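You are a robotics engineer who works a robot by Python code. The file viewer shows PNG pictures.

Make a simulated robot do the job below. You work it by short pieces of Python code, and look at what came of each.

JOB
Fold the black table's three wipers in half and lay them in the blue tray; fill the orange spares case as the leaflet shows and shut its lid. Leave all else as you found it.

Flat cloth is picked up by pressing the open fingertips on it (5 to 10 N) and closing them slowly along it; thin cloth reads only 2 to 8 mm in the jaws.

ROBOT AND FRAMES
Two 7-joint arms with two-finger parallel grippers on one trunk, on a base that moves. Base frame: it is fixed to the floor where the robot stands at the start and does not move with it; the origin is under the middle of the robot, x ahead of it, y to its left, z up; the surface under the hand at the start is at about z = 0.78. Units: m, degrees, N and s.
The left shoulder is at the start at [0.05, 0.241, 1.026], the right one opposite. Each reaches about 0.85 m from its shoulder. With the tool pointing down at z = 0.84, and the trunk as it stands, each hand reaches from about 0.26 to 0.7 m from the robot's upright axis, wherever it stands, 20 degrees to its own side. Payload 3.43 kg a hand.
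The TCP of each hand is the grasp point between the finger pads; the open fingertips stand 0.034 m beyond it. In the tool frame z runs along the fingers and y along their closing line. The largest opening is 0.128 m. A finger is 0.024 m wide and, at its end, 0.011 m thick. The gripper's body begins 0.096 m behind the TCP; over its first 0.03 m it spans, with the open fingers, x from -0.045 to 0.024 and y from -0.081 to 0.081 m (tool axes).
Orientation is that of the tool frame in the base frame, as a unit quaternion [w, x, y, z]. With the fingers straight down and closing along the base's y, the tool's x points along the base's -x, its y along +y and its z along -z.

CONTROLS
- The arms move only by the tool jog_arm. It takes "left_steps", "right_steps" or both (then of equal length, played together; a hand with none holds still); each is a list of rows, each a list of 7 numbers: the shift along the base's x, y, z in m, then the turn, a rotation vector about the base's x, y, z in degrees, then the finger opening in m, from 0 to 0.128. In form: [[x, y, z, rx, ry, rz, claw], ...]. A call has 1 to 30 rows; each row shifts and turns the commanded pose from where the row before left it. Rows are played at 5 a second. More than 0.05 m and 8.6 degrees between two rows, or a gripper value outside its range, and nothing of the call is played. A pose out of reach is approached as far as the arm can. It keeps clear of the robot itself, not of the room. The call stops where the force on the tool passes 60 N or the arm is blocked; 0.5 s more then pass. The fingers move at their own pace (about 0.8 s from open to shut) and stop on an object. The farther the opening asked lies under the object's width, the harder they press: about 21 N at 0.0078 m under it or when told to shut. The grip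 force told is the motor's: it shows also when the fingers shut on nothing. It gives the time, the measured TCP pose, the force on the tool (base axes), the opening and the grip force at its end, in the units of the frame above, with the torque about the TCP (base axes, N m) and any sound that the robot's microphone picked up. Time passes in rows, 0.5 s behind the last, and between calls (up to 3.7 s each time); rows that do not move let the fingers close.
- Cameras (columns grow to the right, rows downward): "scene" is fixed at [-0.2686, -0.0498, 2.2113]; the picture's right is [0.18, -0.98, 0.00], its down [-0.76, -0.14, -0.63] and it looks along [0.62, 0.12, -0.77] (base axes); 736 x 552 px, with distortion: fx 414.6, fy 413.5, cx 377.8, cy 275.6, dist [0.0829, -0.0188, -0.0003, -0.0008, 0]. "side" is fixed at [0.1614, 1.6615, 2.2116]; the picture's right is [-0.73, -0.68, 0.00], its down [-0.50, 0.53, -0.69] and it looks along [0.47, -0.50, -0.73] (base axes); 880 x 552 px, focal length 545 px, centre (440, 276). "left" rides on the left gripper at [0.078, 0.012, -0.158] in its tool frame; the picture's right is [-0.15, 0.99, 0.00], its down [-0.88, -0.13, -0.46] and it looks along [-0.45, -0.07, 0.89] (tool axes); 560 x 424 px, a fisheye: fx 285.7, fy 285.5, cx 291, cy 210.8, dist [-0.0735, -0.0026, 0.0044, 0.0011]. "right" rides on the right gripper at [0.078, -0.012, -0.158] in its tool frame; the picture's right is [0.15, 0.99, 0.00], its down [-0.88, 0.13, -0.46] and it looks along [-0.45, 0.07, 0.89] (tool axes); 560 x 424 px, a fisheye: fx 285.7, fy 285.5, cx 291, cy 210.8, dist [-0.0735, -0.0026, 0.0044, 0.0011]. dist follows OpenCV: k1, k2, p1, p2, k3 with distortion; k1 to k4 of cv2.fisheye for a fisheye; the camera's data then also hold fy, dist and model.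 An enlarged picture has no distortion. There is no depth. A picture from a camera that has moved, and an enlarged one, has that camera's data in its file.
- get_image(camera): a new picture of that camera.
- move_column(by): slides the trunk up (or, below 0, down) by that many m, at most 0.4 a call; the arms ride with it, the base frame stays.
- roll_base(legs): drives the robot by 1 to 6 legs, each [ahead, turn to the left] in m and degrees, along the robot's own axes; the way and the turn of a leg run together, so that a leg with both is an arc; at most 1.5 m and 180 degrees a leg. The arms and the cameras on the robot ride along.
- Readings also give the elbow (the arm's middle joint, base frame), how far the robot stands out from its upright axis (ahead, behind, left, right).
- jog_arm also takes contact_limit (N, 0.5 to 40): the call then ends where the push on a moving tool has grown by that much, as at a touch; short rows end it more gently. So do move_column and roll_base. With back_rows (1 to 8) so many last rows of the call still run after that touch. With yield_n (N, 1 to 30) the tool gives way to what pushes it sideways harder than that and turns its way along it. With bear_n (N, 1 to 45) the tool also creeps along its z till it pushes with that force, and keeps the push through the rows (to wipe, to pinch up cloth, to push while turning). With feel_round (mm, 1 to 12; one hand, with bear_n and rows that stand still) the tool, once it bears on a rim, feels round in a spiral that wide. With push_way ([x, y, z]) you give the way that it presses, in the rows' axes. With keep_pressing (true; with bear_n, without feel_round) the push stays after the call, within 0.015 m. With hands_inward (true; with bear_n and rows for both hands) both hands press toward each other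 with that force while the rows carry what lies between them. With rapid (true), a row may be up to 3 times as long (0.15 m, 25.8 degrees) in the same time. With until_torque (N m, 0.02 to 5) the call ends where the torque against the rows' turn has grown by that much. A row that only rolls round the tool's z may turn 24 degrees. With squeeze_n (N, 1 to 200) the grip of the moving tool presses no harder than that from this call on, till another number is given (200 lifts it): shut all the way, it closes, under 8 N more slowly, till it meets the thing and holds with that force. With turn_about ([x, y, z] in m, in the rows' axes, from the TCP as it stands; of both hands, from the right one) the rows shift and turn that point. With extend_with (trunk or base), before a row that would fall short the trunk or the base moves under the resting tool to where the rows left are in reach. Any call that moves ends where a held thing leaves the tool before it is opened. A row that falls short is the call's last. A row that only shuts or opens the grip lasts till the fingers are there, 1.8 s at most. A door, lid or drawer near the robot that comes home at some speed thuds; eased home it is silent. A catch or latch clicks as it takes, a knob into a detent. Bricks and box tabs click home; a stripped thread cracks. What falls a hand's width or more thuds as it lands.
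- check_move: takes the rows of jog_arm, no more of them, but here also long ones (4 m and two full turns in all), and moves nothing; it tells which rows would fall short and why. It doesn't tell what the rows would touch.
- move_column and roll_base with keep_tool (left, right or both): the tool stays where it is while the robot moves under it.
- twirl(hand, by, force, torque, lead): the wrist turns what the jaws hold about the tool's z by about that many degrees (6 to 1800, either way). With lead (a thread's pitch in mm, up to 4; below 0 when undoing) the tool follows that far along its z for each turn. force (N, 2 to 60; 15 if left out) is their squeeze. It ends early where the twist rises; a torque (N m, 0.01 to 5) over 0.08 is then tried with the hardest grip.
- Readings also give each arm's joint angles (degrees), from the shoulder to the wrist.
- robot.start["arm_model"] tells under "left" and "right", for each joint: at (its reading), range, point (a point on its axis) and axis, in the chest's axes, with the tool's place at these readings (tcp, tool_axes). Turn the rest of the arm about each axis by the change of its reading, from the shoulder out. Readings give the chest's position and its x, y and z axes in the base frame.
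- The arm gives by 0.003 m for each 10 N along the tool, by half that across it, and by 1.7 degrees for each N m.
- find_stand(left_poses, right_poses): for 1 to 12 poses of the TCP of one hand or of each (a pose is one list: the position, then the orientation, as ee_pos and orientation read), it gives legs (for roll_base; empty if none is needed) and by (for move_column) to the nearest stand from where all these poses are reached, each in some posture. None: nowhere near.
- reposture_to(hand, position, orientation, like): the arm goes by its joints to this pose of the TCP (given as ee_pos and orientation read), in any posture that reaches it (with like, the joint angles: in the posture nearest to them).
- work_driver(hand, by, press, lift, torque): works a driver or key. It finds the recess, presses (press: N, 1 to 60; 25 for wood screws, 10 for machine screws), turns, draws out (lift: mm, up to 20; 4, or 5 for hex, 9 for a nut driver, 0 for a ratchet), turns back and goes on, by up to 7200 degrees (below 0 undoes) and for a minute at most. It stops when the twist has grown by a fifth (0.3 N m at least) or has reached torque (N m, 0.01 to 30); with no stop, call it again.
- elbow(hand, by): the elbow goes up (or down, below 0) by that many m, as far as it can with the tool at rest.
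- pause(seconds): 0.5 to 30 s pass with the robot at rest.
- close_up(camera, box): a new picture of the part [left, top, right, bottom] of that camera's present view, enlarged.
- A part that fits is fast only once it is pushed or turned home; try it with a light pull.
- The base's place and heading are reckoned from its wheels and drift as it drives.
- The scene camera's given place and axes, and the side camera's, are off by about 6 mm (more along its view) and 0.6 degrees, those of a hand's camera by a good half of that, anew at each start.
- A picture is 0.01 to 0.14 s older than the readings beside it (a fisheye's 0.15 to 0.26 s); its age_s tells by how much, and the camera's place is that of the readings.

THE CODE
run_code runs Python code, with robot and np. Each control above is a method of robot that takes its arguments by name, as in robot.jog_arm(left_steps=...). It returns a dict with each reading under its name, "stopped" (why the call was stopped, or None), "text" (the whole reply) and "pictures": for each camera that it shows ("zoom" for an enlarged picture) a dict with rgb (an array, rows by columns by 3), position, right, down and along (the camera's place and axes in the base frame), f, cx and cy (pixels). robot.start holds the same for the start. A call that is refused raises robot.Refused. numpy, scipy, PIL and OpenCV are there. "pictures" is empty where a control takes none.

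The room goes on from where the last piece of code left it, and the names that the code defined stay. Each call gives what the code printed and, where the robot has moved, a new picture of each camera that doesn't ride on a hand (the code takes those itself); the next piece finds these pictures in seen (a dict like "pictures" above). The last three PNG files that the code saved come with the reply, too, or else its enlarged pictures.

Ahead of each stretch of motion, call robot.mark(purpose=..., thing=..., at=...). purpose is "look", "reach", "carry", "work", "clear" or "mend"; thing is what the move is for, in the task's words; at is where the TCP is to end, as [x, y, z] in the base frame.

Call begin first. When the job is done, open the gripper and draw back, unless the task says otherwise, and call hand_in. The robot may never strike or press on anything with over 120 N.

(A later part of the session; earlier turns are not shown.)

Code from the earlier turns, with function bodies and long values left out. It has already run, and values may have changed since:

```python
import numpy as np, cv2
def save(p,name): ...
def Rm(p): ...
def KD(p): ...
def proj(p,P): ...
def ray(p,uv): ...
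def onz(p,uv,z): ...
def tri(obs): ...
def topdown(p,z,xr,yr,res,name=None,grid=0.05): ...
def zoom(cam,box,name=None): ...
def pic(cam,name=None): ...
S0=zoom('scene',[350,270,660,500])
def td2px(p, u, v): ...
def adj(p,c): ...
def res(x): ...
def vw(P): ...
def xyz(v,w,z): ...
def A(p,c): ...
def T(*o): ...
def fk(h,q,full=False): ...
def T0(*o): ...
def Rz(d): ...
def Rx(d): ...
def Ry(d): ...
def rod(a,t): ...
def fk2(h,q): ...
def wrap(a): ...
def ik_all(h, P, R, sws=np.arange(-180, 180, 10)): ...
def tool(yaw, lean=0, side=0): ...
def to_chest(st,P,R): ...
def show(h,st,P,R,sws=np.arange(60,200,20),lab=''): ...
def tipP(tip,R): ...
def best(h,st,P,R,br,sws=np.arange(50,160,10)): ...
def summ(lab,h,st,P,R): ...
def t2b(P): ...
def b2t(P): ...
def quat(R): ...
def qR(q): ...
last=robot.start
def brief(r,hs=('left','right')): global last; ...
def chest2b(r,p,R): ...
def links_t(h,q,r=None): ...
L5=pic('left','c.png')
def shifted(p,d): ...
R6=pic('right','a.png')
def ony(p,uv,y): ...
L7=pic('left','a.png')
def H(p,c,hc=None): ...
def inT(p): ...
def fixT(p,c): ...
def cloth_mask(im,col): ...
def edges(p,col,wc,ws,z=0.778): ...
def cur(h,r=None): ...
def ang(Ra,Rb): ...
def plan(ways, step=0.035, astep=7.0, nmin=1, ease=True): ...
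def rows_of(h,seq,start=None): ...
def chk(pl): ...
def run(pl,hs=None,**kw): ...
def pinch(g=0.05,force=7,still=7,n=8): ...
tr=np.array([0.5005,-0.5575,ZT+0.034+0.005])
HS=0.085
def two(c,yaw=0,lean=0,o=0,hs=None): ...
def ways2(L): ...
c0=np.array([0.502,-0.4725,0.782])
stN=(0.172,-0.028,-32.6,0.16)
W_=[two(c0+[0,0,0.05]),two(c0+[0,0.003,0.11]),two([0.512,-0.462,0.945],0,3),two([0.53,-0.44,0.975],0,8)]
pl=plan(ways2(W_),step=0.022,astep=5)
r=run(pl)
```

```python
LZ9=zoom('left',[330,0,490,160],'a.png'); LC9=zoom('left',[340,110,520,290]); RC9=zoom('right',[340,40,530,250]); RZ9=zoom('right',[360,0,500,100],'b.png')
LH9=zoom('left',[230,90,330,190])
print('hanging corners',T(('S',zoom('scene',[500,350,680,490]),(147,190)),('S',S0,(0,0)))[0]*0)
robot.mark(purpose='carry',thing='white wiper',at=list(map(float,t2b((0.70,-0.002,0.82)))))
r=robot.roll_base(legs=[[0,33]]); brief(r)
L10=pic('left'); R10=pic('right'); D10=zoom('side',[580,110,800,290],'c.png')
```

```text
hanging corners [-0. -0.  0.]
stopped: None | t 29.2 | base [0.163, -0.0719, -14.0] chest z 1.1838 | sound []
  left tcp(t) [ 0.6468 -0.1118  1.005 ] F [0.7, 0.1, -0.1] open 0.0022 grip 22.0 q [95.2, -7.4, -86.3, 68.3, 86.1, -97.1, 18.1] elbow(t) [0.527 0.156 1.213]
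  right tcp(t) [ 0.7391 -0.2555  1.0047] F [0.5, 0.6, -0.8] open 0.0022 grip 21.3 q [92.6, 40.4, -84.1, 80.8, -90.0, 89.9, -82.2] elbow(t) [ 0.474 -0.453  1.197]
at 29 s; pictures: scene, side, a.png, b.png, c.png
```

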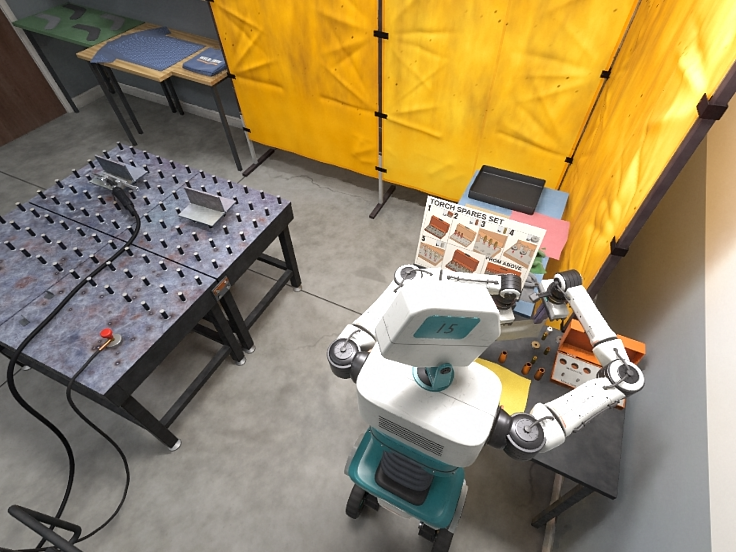

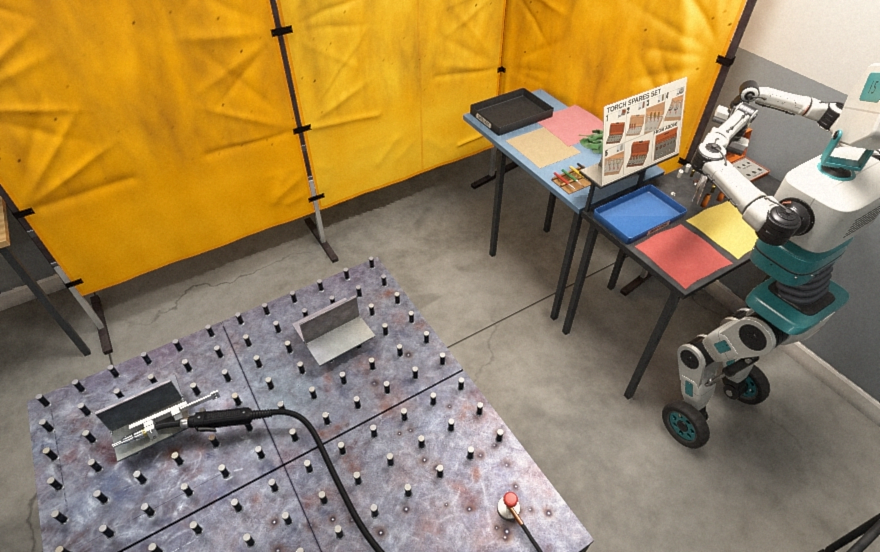

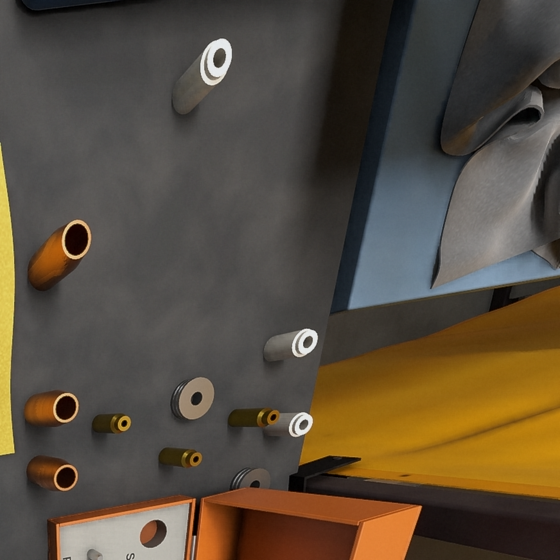

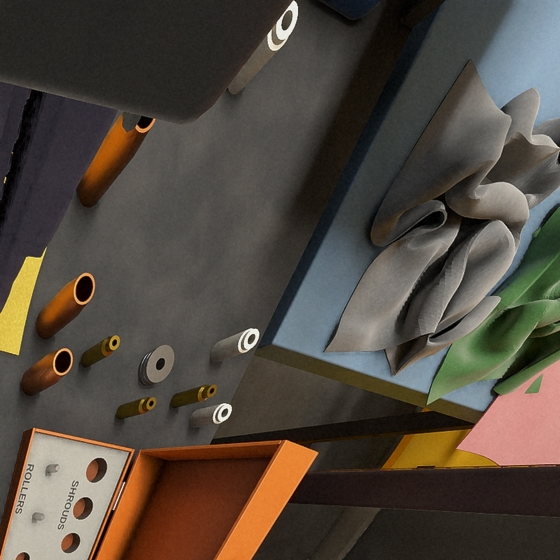

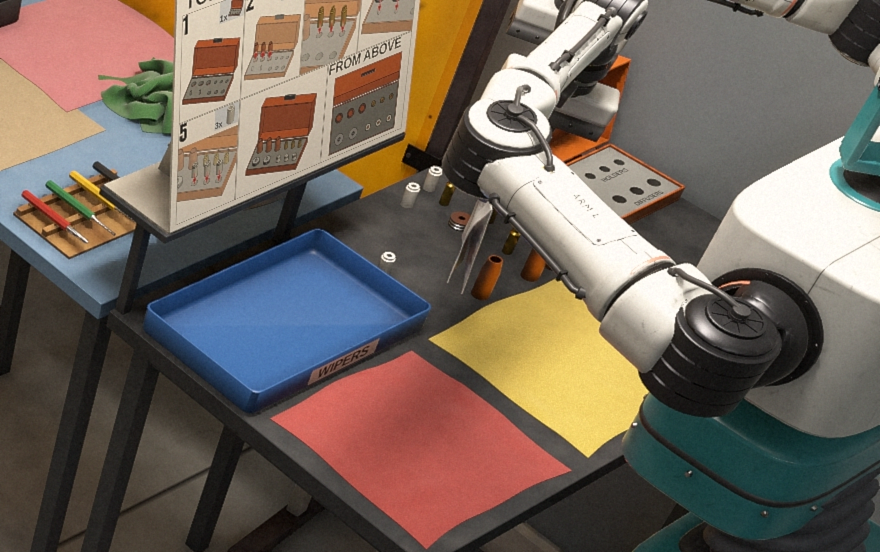

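```python
topdown(inT(H(L10,'L')),0.815,(0.45,0.92),(-0.3,0.32),0.0007,'a.png')
LZ10=zoom('left',[230,60,340,190],'b.png'); RZ10=zoom('right',[320,0,560,300],'c.png')
print(tri([(inT(H(LZ10,'L')),(180,215)),(fixT(D10,'D'),(462,293))]))
```

```text
(array([ 0.6145, -0.0678,  0.8641]), [0.0002, 0.0002])
at 31 s; pictures: a.png, b.png, c.png
```

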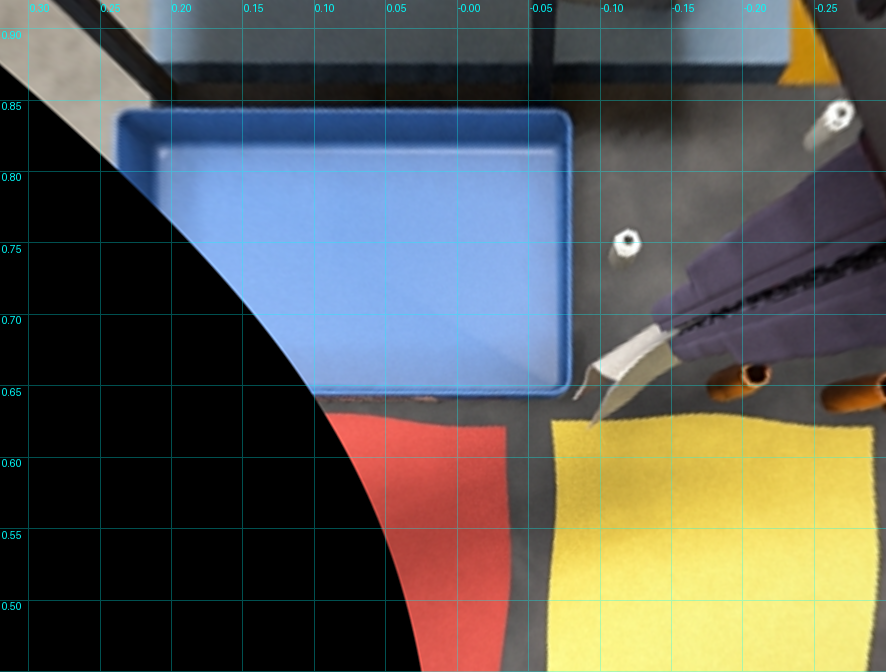

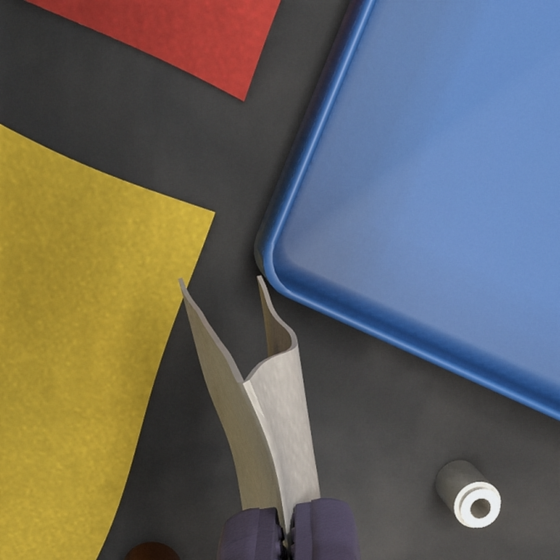

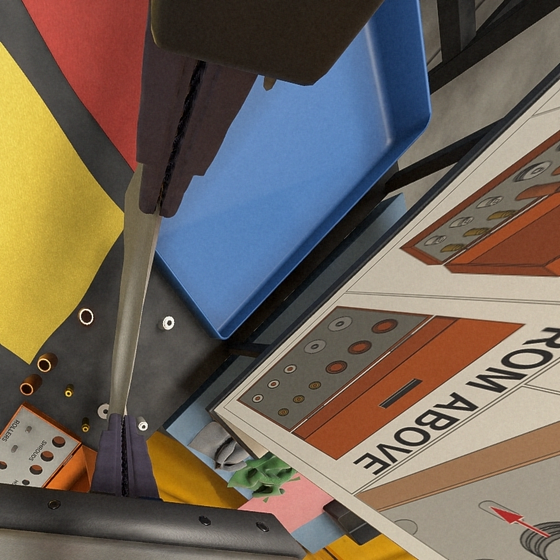

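```python
WT=0.079
def cen():
    a,Ra,_=cur('left'); b,Rb,_=cur('right'); ta=a+0.034*Ra[:,2]; tb=b+0.034*Rb[:,2]; d=ta-tb
    return (ta+tb)/2,np.degrees(np.arctan2(-d[0],d[1])),np.linalg.norm(d)
print(cen())
W_=[two([0.71,-0.10,0.972],22,14),two([0.745,0.0,0.965],9,20),two([0.785,WT-0.008,0.94],0,25),two([0.80,WT,0.895],0,25)]
pl=plan(ways2(W_),step=0.025,astep=5); print(len(pl['left']),chk(pl))
r=run(pl)
pic('left','a.png'); pic('right','b.png'); zoom('side',[580,130,740,270],'c.png')
```

```text
(array([ 0.6969, -0.1811,  0.9712]), np.float64(32.75077838525067), np.float64(0.17055196282557977))
16 every row is in reach
stopped: None | t 34.7 | base [0.163, -0.0719, -14.0] chest z 1.1858 | sound []
  left tcp(t) [0.7853 0.1646 0.9259] F [0.3, 0.7, 0.2] open 0.0022 grip 20.4 q [86.7, 36.7, -93.5, 87.8, 66.9, -69.1, -34.2] elbow(t) [0.482 0.385 1.17 ]
  right tcp(t) [ 0.7855 -0.0054  0.9253] F [-0.8, -1.3, 1.3] open 0.0022 grip 21.2 q [85.6, 3.6, -92.3, 66.7, -115.8, 75.1, -22.9] elbow(t) [ 0.535 -0.267  1.161]
at 35 s; pictures: scene, side, a.png, b.png, c.png
```

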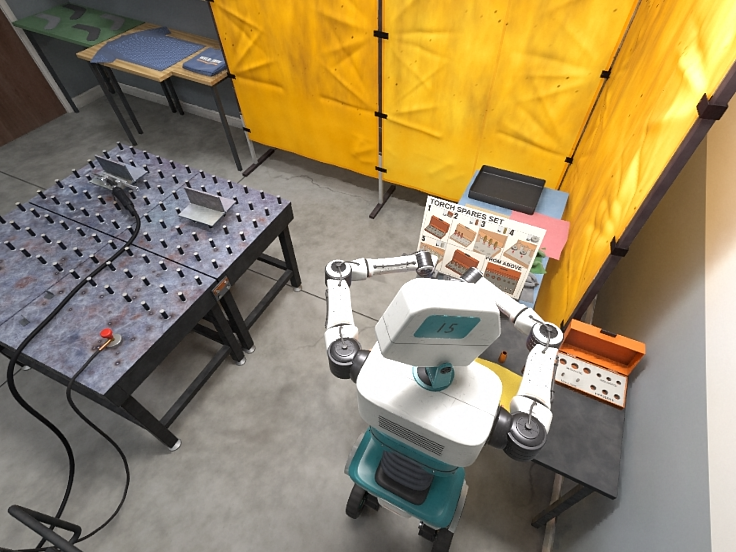

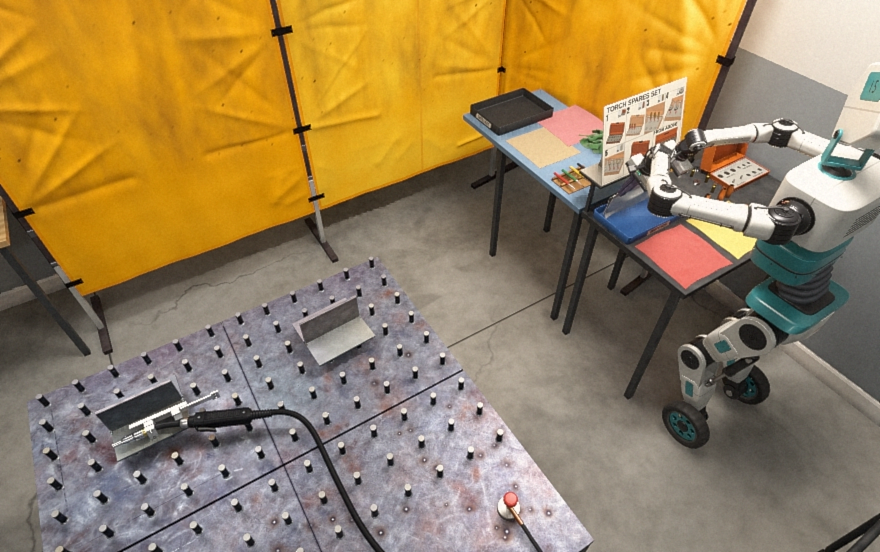

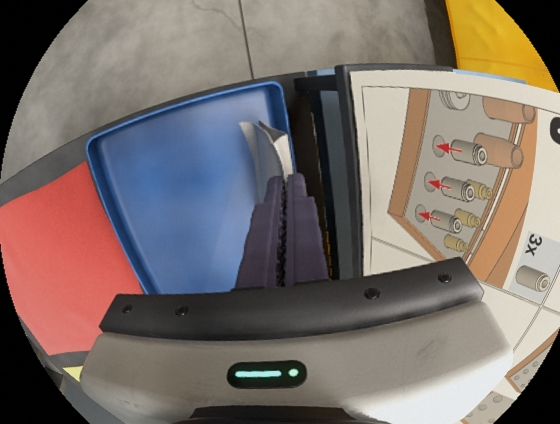

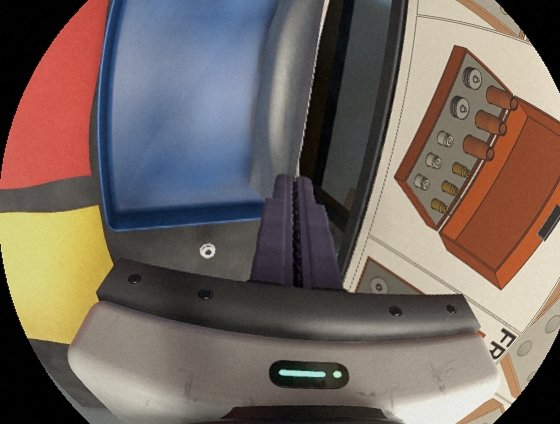

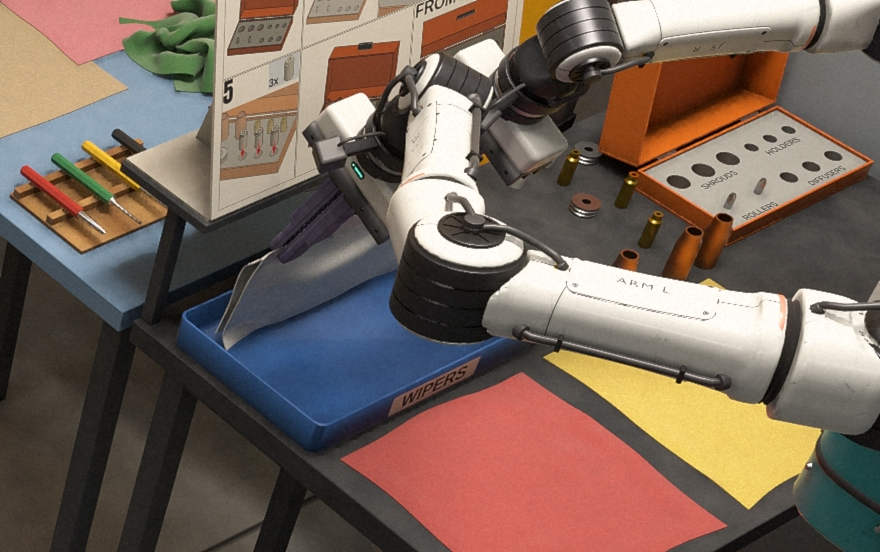

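```python
LZ11=zoom('left',[215,90,325,200],'a.png'); D11=zoom('side',[600,165,670,235],'b.png'); RZ11=zoom('right',[190,0,370,230],'c.png')
```

```text
at 35 s; pictures: a.png, b.png, c.png
```

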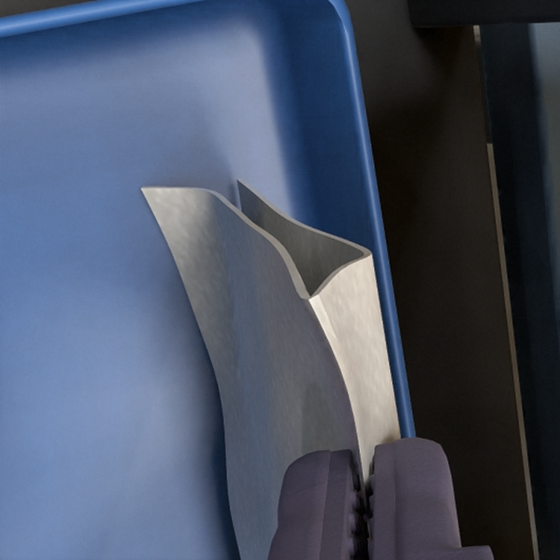

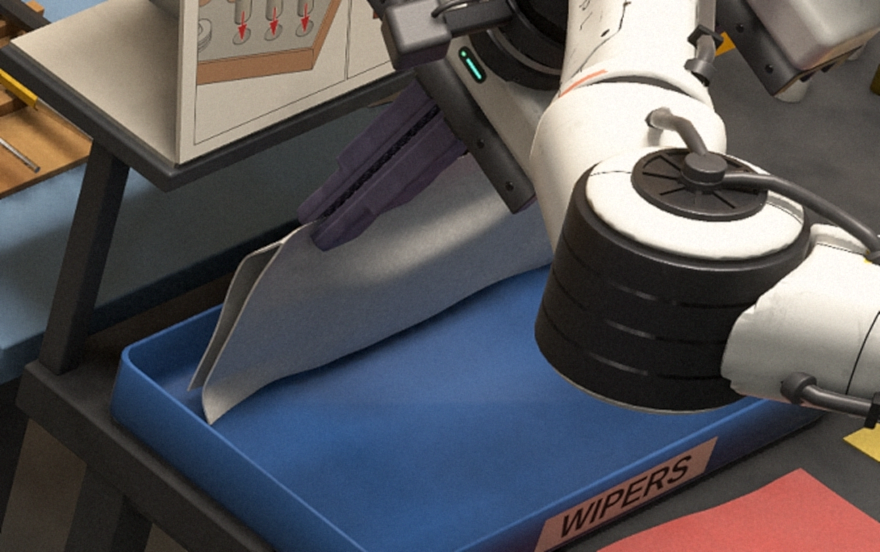

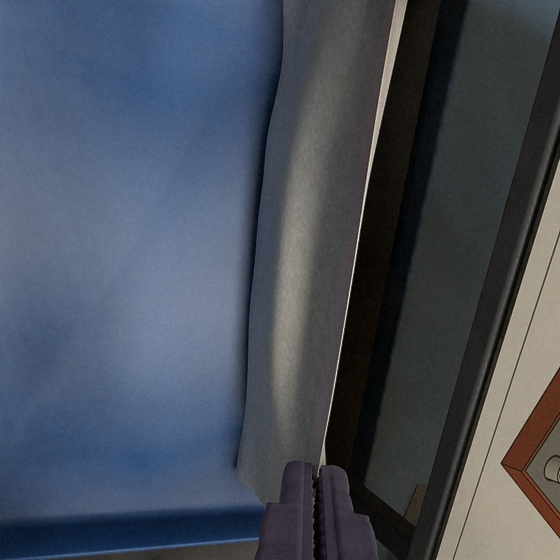

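```python
print(tri([(inT(H(LZ11,'L')),(141,188)),(fixT(D11,'D'),(211,424))]))
print(tri([(inT(H(LZ11,'L')),(239,180)),(fixT(D11,'D'),(190,389))]))
print(tri([(inT(H(LZ11,'L')),(372,252)),(fixT(D11,'D'),(246,257))]))
print(tri([(inT(H(LZ11,'L')),(308,298)),(fixT(D11,'D'),(283,238))]))
print(tri([(inT(H(LZ11,'L')),(215,192)),(fixT(D11,'D'),(204,390))]))
print(onz(inT(H(RZ11,'R')),[(238,465),(255,270),(283,60)],0.785))
print(cen())
```

```text
(array([0.8037, 0.2024, 0.7804]), [0.0022, 0.0022])
(array([0.8239, 0.2003, 0.788 ]), [0.002, 0.002])
(array([0.8153, 0.1975, 0.8778]), [0.0019, 0.0019])
(array([0.7943, 0.2001, 0.9044]), [0.0029, 0.0029])
(array([0.8162, 0.1996, 0.7928]), [0.0018, 0.0018])
[[ 0.8046 -0.0391  0.785 ]
 [ 0.8046  0.0711  0.785 ]
 [ 0.8091  0.1578  0.785 ]]
(array([0.7998, 0.0797, 0.8948]), np.float64(-0.00187859333006535), np.float64(0.16961341221142073))
at 35 s; pictures: none, as the robot has not moved
```

```python
W_=[two([0.79,WT,0.899],0,25),two([0.77,WT,0.896],0,25),two([0.745,WT,0.877],0,25),two([0.72,WT,0.845],0,24),two([0.697,WT,0.797],0,22)]
pl=plan(ways2(W_),step=0.011,astep=5); print(len(pl['left']),chk(pl))
r=run(pl)
zoom('left',[200,60,420,280],'a.png'); pic('right','b.png'); zoom('side',[585,165,705,255],'c.png')
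```

```text
17 every row is in reach
stopped: None | t 39.0 | base [0.163, -0.0719, -14.0] chest z 1.184 | sound []
  left tcp(t) [0.6846 0.1636 0.828 ] F [-1.0, -0.1, 0.6] open 0.0022 grip 21.2 q [77.4, 43.5, -99.6, 105.4, 54.3, -66.8, -18.6] elbow(t) [0.454 0.415 1.129]
  right tcp(t) [ 0.6843 -0.0057  0.8293] F [0.4, -1.1, 1.1] open 0.0022 grip 21.2 q [77.4, 7.9, -99.4, 85.6, -124.4, 75.8, -4.4] elbow(t) [ 0.527 -0.289  1.113]
at 39 s; pictures: scene, side, a.png, b.png, c.png
```

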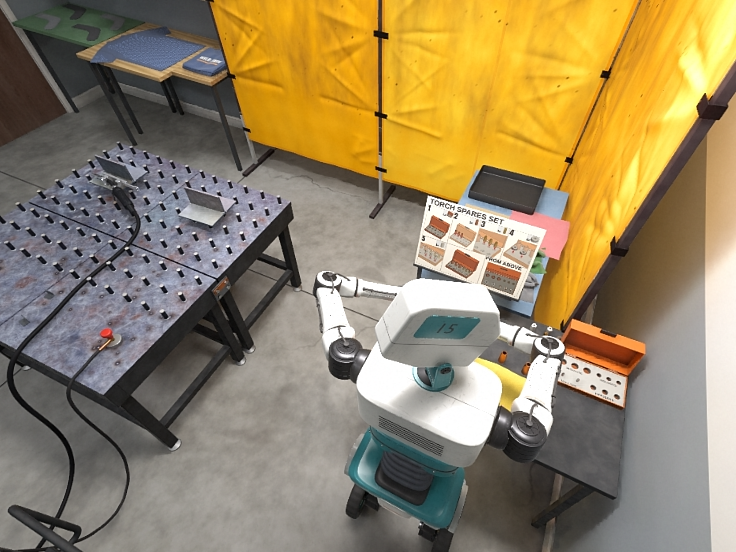

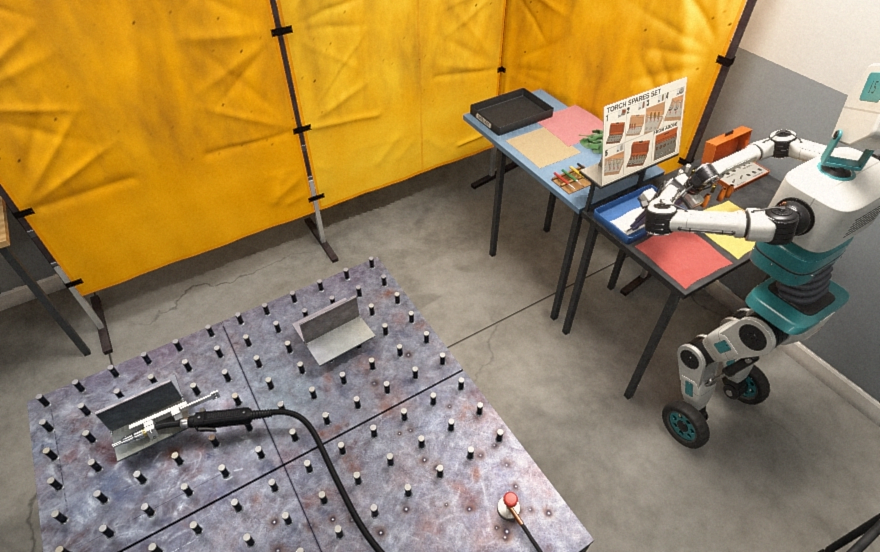

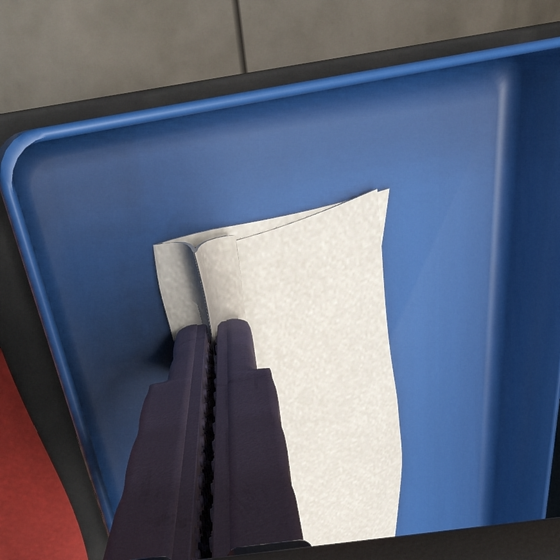

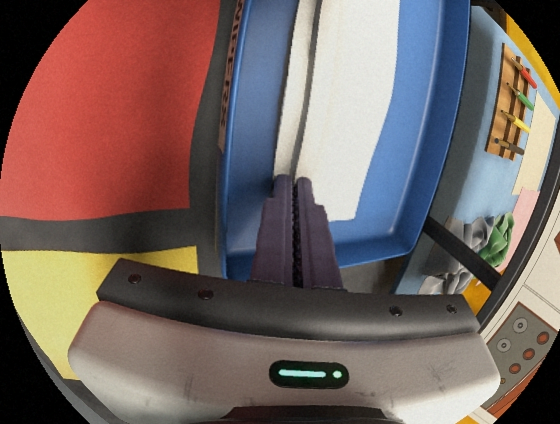

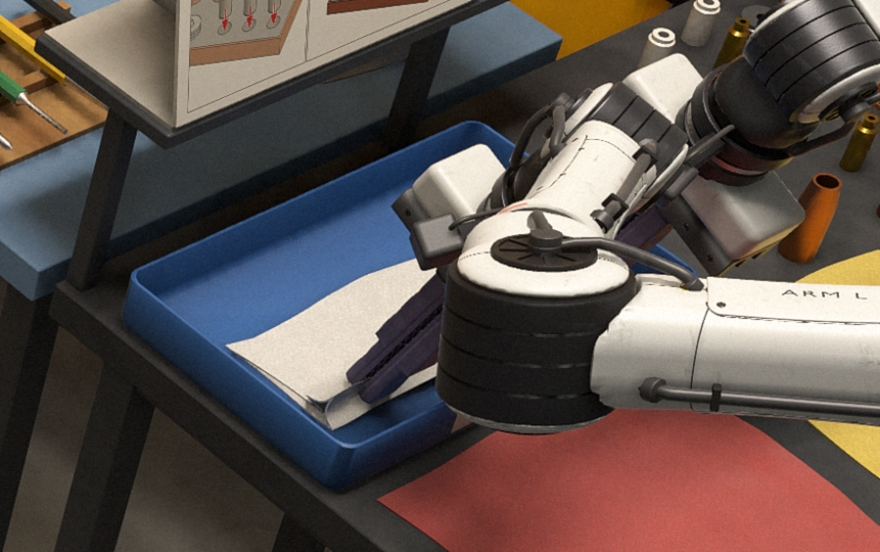

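```python
LZ12=zoom('left',[200,60,420,280]); R12=pic('right')
print(onz(inT(H(LZ12,'L')),[(389,189),(378,190),(153,245),(382,260),(402,440)],0.786))
print(onz(inT(H(R12,'R')),[(354,219),(375,150),(398,30),(275,170),(290,30)],0.786))
zoom('left',[250,120,330,200],'a.png'); zoom('side',[608,215,648,245],'b.png'); zoom('right',[230,0,430,240],'c.png')
```

```text
[[0.7779 0.1989 0.786 ]
 [0.773  0.1995 0.786 ]
 [0.6843 0.1992 0.786 ]
 [0.7738 0.1727 0.786 ]
 [0.7817 0.0857 0.786 ]]
[[ 0.7719 -0.0447  0.786 ]
 [ 0.7759  0.0243  0.786 ]
 [ 0.7771  0.1382  0.786 ]
 [ 0.6863  0.0041  0.786 ]
 [ 0.6822  0.1092  0.786 ]]
at 39 s; pictures: a.png, b.png, c.png
```

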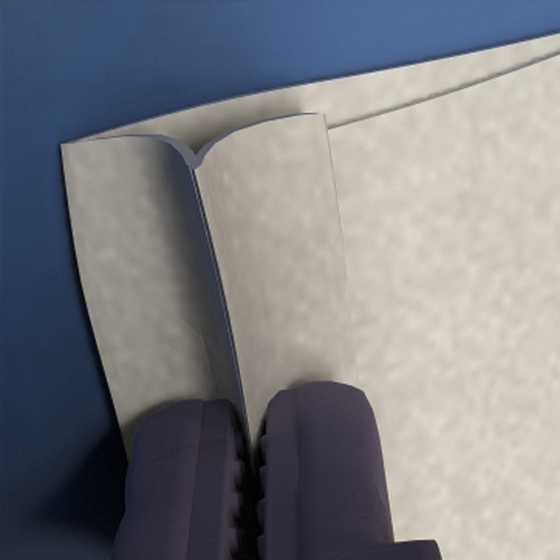

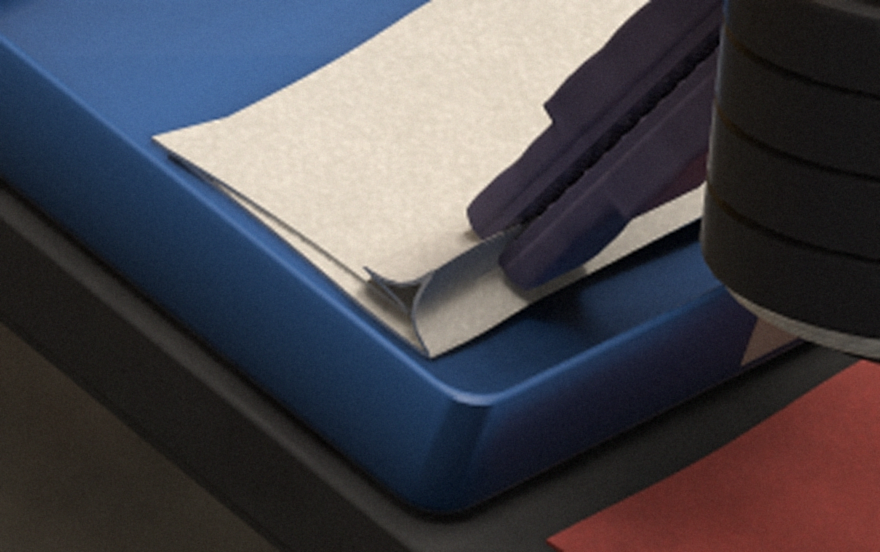

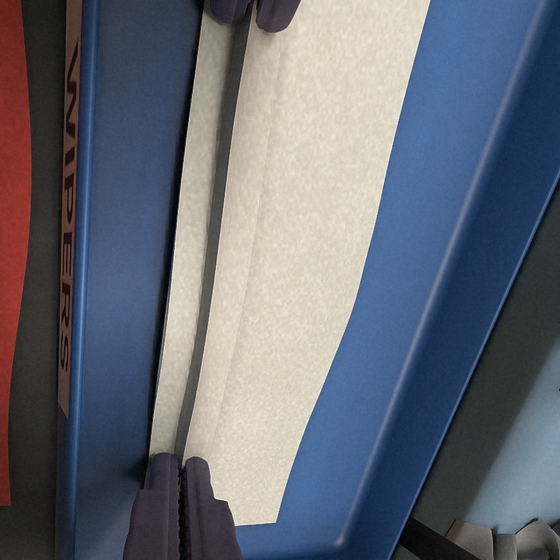

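```python
W_=[two([0.688,WT,0.809],0,33),two([0.676,WT,0.818],0,45)]
pl=plan(ways2(W_),step=0.01,astep=5); print(len(pl['left']),chk(pl))
robot.mark(purpose='work',thing='white wiper',at=list(map(float,t2b(W_[-1]['right'][0]))))
r=run(pl)
LZ13=zoom('left',[200,60,420,280],'a.png'); R13=pic('right','b.png'); zoom('side',[595,200,675,255],'c.png')
```

```text
7 every row is in reach
stopped: None | t 40.8 | base [0.163, -0.0719, -14.0] chest z 1.1839 | sound []
  left tcp(t) [0.6513 0.1638 0.8423] F [0.1, 1.2, 0.2] open 0.0022 grip 21.5 q [69.4, 50.4, -104.8, 124.6, 13.7, -71.2, 5.0] elbow(t) [0.419 0.442 1.105]
  right tcp(t) [ 0.6518 -0.0062  0.8424] F [1.1, -0.7, 2.0] open 0.0022 grip 20.7 q [76.0, 7.9, -109.5, 103.9, -153.3, 85.9, 20.2] elbow(t) [ 0.524 -0.29   1.102]
at 41 s; pictures: scene, side, a.png, b.png, c.png
```

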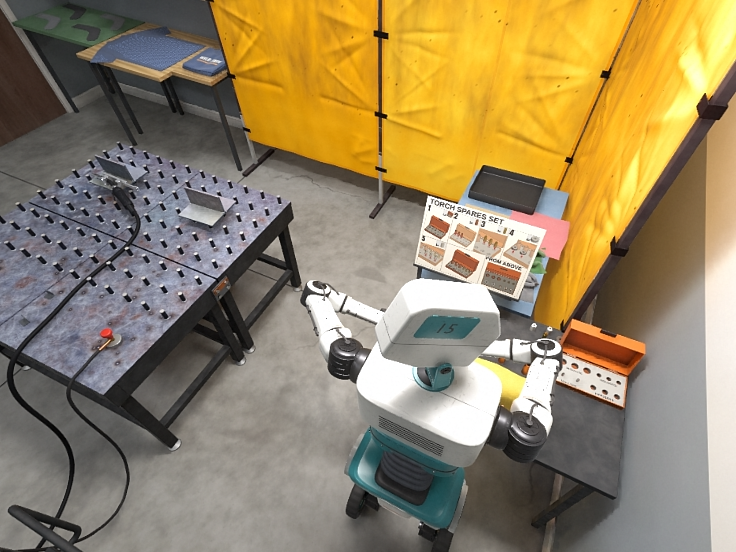

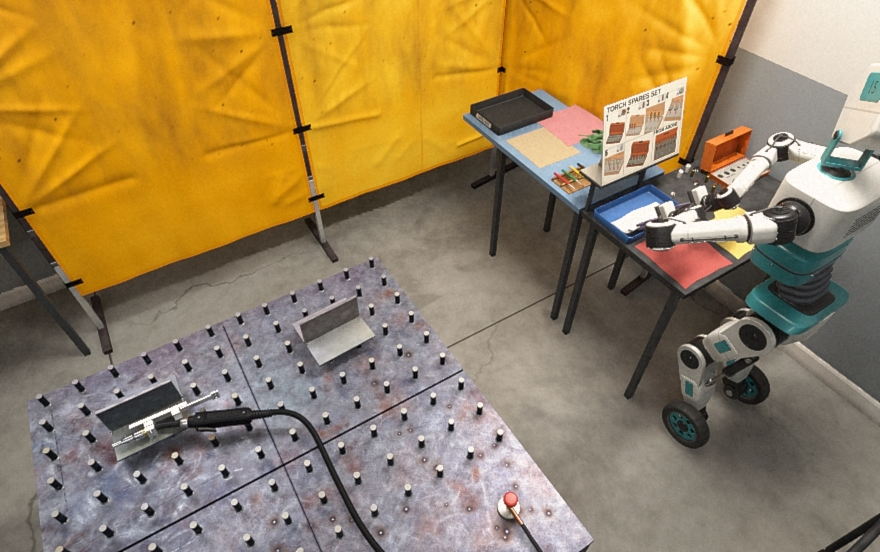

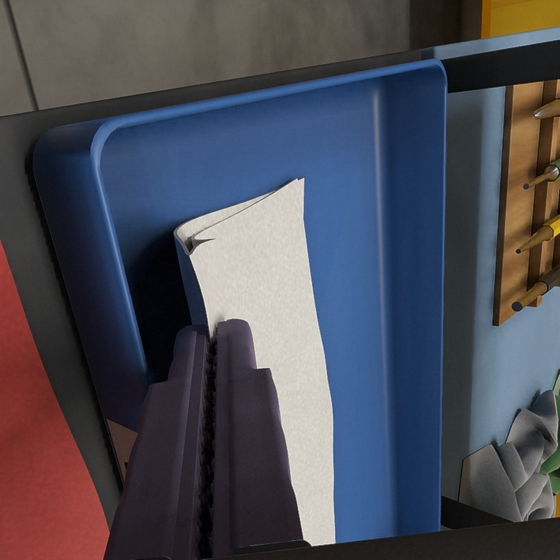

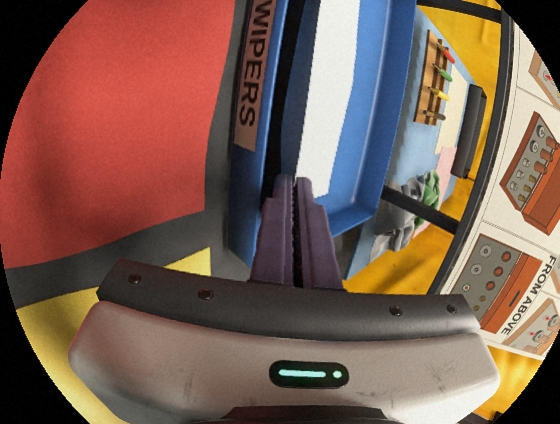

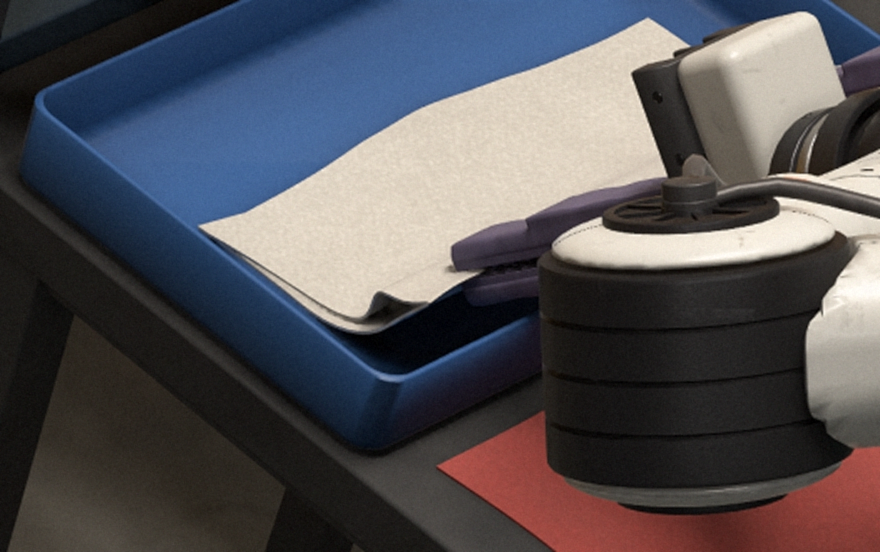

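```python
print(onz(inT(H(LZ13,'L')),[(304,178),(333,430)],0.786))
print('L10'); edges(inT(H(L10,'L')),'yellow',-0.188,[-0.08,-0.103,-0.188,-0.273],z=0.780)
print('L7'); edges(inT(H(L7,'L')),'yellow',-0.188,[-0.188,-0.23,-0.273],z=0.780)
print('R6'); edges(inT(H(R6,'R')),'yellow',-0.188,[-0.08,-0.103,-0.188,-0.273],z=0.780)
print('R6 red'); edges(inT(H(L5,'L')),'red',0.1,[0.015,0.1,0.185],z=0.780)
```

```text
[[0.7707 0.2002 0.786 ]
 [0.7775 0.062  0.786 ]]
L10
 w -0.080 near 0.3805 far 0.6295 mid 0.5050 len 0.249
 w -0.103 near 0.3835 far 0.6295 mid 0.5065 len 0.246
 w -0.188 near 0.3805 far 0.6345 mid 0.5075 len 0.254
 w -0.273 near 0.3765 far 0.6245 mid 0.5005 len 0.248
 v 0.420 right -0.3105 left -0.0625 mid -0.1865
 v 0.500 right -0.3185 left -0.0645 mid -0.1915
 v 0.580 right -0.3165 left -0.0705 mid -0.1935
L7
 w -0.188 near 0.3775 far 0.6325 mid 0.5050 len 0.255
 w -0.230 near 0.3775 far 0.6285 mid 0.5030 len 0.251
 w -0.273 near 0.3755 far 0.6225 mid 0.4990 len 0.247
 v 0.420 right -0.3115 left -0.1525 mid -0.2320
 v 0.500 right -0.3195 left -0.1705 mid -0.2450
 v 0.580 right -0.3175 left -0.1745 mid -0.2460
R6
 w -0.080 near 0.3805 far 0.6285 mid 0.5045 len 0.248
 w -0.103 near 0.3825 far 0.6285 mid 0.5055 len 0.246
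 w -0.188 near 0.3795 far 0.6335 mid 0.5065 len 0.254
 w -0.273 near 0.3755 far 0.6225 mid 0.4990 len 0.247
 v 0.420 right -0.3075 left -0.0605 mid -0.1840
 v 0.500 right -0.3175 left -0.0635 mid -0.1905
 v 0.580 right -0.2105 left -0.0695 mid -0.1400
R6 red
 w 0.015 near 0.3775 far 0.6235 mid 0.5005 len 0.246
 w 0.100 near 0.3805 far 0.6325 mid 0.5065 len 0.252
 w 0.185 near 0.3825 far 0.6275 mid 0.5050 len 0.245
 v 0.420 right -0.0265 left 0.2185 mid 0.0960
 v 0.500 right -0.0365 left 0.2165 mid 0.0900
 v 0.580 right -0.0345 left 0.2105 mid 0.0880
at 41 s; pictures: none, as the robot has not moved
```

```python
robot.mark(purpose='clear',thing='white wiper',at=list(map(float,t2b(two([0.64,WT,0.865],0,42)['right'][0]))))
rel=[two([0.676,WT,0.820],0,45,0.008),two([0.676,WT,0.822],0,45,0.012),two([0.676,WT,0.822],0,45,0.012),two([0.674,WT,0.825],0,45,0.013),two([0.666,WT,0.835],0,45,0.016),two([0.653,WT,0.851],0,44,0.022),two([0.635,WT-0.005,0.868],0,40,0.03)]
cy=np.array([0.5035,-0.1895,0.785])
W_=[two([0.56,-0.04,0.875],0,18,0.05),two(cy+[0.003,0.01,0.045],-1.5,0,0.05),two(cy,-1.5,0,0.05)]
r=run(ways2(rel))
pl=plan(ways2(W_),step=0.03,astep=6); print(len(pl['left']),chk(pl))
for h in ('left','right'): summ('',h,(0.176,-0.029,0.5,0.16),*W_[-1][h][:2])
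zoom('side',[585,165,705,255],'c.png'); pic('left','a.png')
```

```text
stopped: None | t 42.7 | base [0.163, -0.0719, -14.0] chest z 1.1839 | sound []
  left tcp(t) [0.6132 0.1592 0.894 ] F [-2.1, 1.1, -1.0] open 0.0295 grip 0.0 q [75.1, 53.1, -100.3, 135.5, 27.0, -79.9, 1.5] elbow(t) [0.415 0.451 1.128]
  right tcp(t) [ 0.6128 -0.0111  0.8938] F [-1.6, -1.3, 1.3] open 0.0295 grip 0.1 q [80.1, 9.6, -103.0, 114.1, -143.2, 93.9, 18.8] elbow(t) [ 0.529 -0.299  1.126]
14 every row is in reach
 left sw 50 150 best 100 [ 71.  -0. -96.  94.  71. -86.   4.] m 23 elbow w min 0.126
 right sw 60 130 best 70 [  98.   58. -128.  128. -108.   63.  -15.] m 16 elbow w min -0.538
at 43 s; pictures: scene, side, c.png, a.png
```

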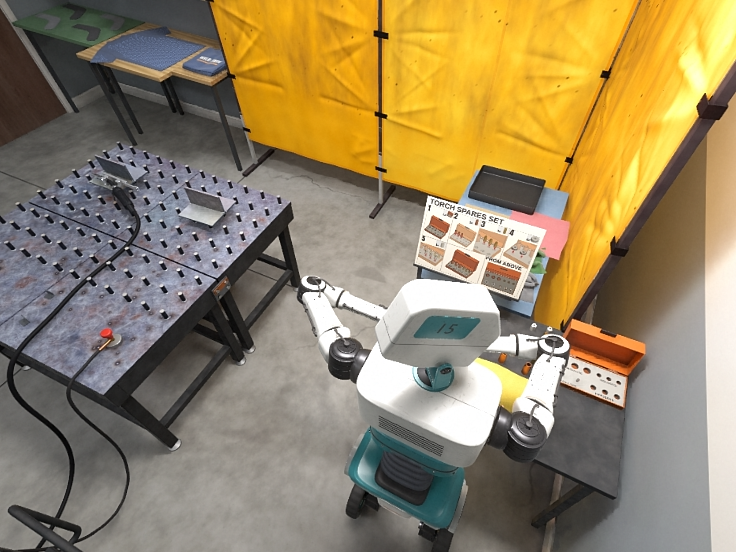

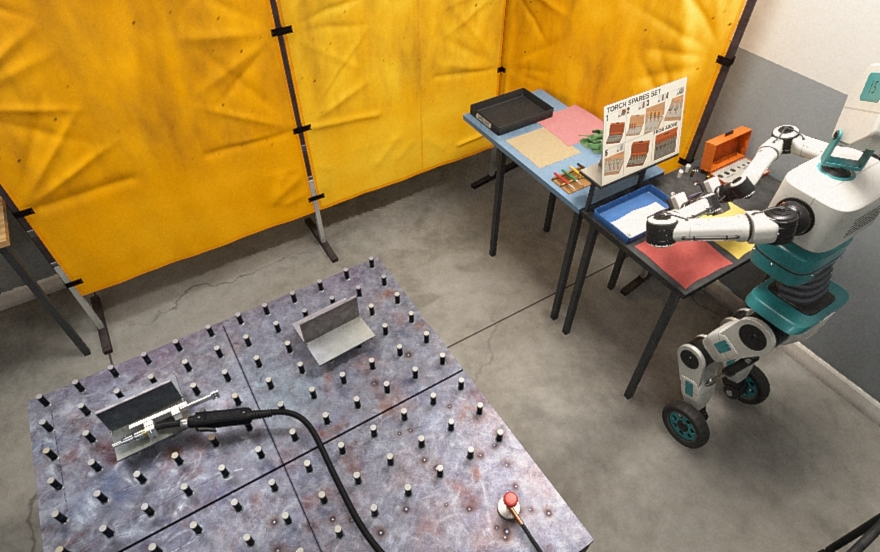

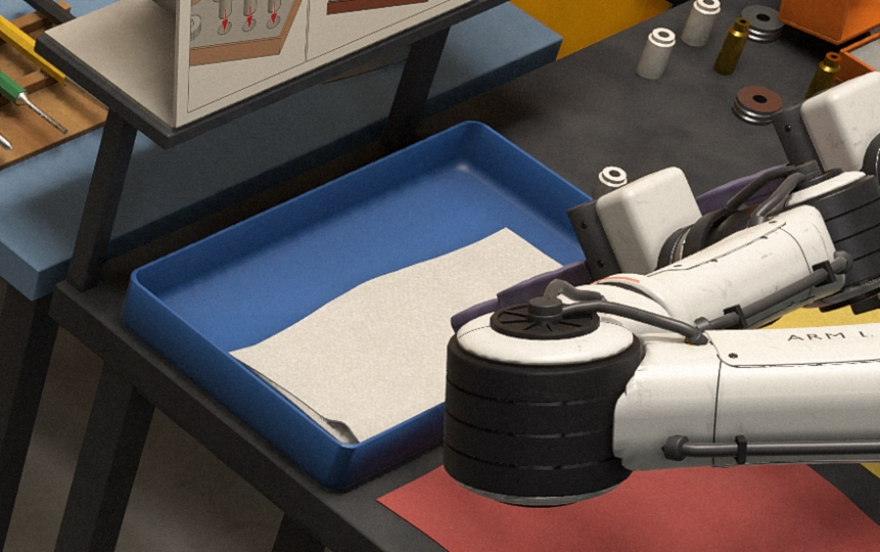

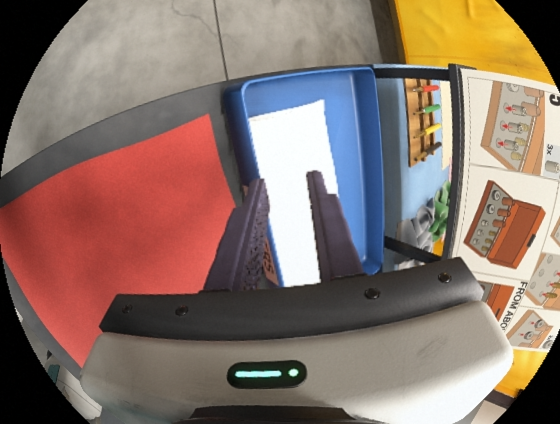

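```python
LZ14=zoom('left',[220,70,360,210],'c.png')
robot.mark(purpose='reach',thing='yellow wiper',at=list(map(float,t2b(W_[-1]['right'][0]))))
r=run(pl)
L15=pic('left','a.png'); R15=pic('right','b.png')
edges(inT(H(L15,'L')),'yellow',-0.188,[-0.08,-0.103],z=0.781); edges(inT(H(R15,'R')),'yellow',-0.188,[-0.188,-0.23,-0.273],z=0.781)
```

```text
stopped: None | t 45.9 | base [0.163, -0.0719, -14.0] chest z 1.1838 | sound []
  left tcp(t) [ 0.5064 -0.1042  0.8187] F [0.5, 1.0, 0.2] open 0.0505 grip 0.0 q [68.6, -0.2, -93.1, 93.8, 68.3, -88.9, 3.0] elbow(t) [0.51  0.195 1.07 ]
  right tcp(t) [ 0.5021 -0.2747  0.8185] F [0.7, -1.2, 1.0] open 0.0505 grip 0.1 q [74.4, 63.2, -100.7, 127.6, -111.3, 75.3, -20.6] elbow(t) [ 0.377 -0.535  1.138]
 w -0.080 near 0.4995 far 0.6235 mid 0.5615 len 0.124
 w -0.103 near 0.5055 far 0.6235 mid 0.5645 len 0.118
 v 0.500 right -0.2045 left -0.0655 mid -0.1350
 v 0.580 right -0.1905 left -0.0695 mid -0.1300
 w -0.188 near 0.3805 far 0.6315 mid 0.5060 len 0.251
 w -0.230 near 0.3795 far 0.6265 mid 0.5030 len 0.247
 w -0.273 near 0.3765 far 0.6215 mid 0.4990 len 0.245
 v 0.420 right -0.3065 left -0.1355 mid -0.2210
 v 0.500 right -0.3155 left -0.1325 mid -0.2240
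 v 0.580 right -0.3135 left -0.1055 mid -0.2095
at 46 s; pictures: scene, side, c.png, a.png, b.png
```

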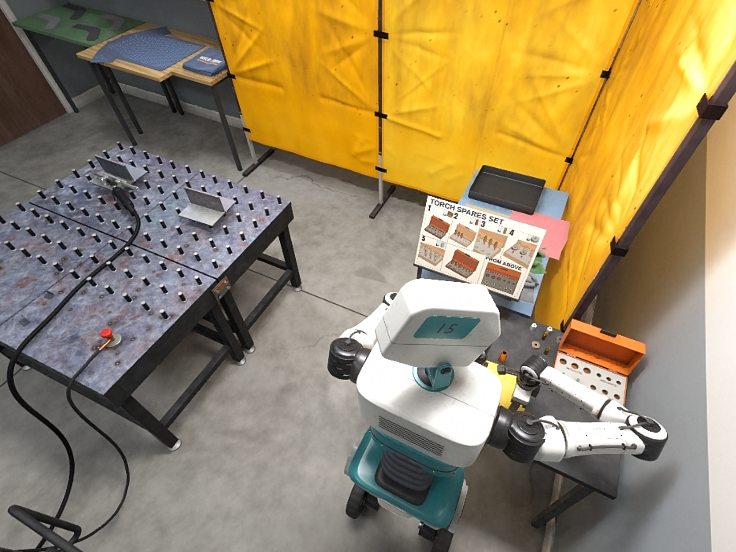

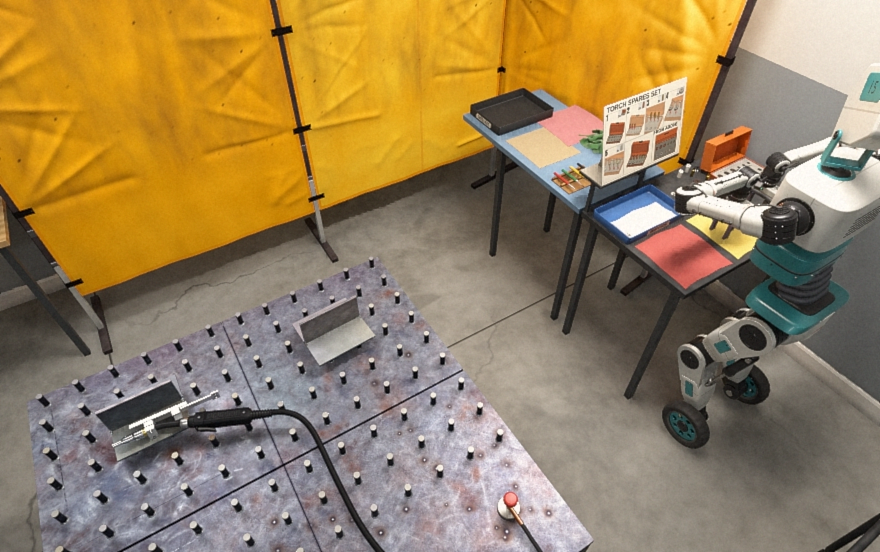

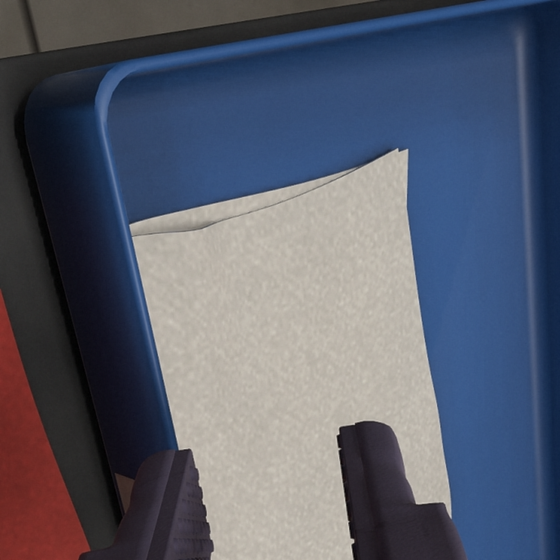

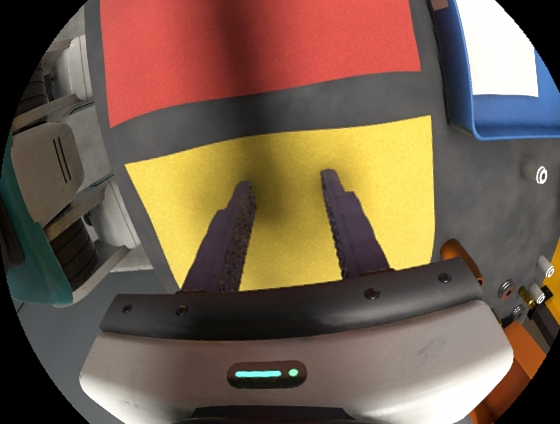

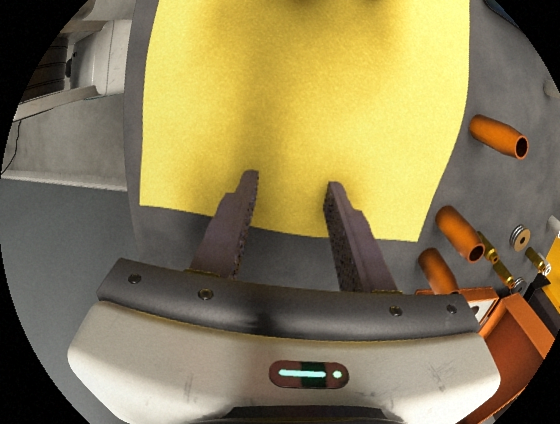

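```python
robot.mark(purpose='work',thing='yellow wiper',at=list(map(float,t2b((0.50,-0.2747,0.8157)))))
r=pinch(still=5)
assert 0.001<r['left_opening']<0.009 and 0.001<r['right_opening']<0.009
c1=cen()[0]
W_=[two(c1+[0,0,0.05],-1.5),two(c1+[0.002,0.003,0.11],-1.5),two([0.56,-0.14,0.955],0,8),two([0.69,0.02,0.96],0,20),two([0.785,WT,0.935],0,25),two([0.808,WT,0.912],0,25)]
pl=plan(ways2(W_),step=0.025,astep=5); print(len(pl['left']),chk(pl))
robot.mark(purpose='carry',thing='yellow wiper',at=list(map(float,t2b(W_[-1]['right'][0]))))
r=run(pl)
LZ16=zoom('left',[215,90,325,200],'a.png'); D16=zoom('side',[600,165,670,235],'b.png'); RZ16=zoom('right',[190,0,370,230],'c.png')
```

```text
stopped: None | t 49.8 | base [0.163, -0.0719, -14.0] chest z 1.1839 | sound []
  left tcp(t) [ 0.5062 -0.1048  0.8157] F [1.0, 1.7, 7.1] open 0.0022 grip 20.8 q [68.2, -0.4, -93.3, 93.3, 68.0, -88.6, 2.6] elbow(t) [0.51  0.194 1.068]
  right tcp(t) [ 0.5013 -0.2742  0.8155] F [-0.2, -0.5, 9.0] open 0.0022 grip 21.0 q [73.8, 62.9, -100.7, 127.3, -111.9, 75.2, -20.0] elbow(t) [ 0.378 -0.534  1.136]
25 every row is in reach
stopped: None | t 55.3 | base [0.163, -0.0719, -14.0] chest z 1.1818 | sound []
  left tcp(t) [0.7936 0.1638 0.9407] F [0.0, 1.0, 0.4] open 0.0022 grip 20.7 q [81.1, 35.2, -81.7, 85.6, 63.2, -76.5, -38.7] elbow(t) [0.484 0.378 1.144]
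  right tcp(t) [ 0.794  -0.0065  0.9411] F [0.1, -0.4, 0.8] open 0.0022 grip 21.0 q [88.4, 2.5, -92.8, 63.9, -112.6, 75.7, -24.9] elbow(t) [ 0.535 -0.26   1.172]
at 56 s; pictures: scene, side, a.png, b.png, c.png
```

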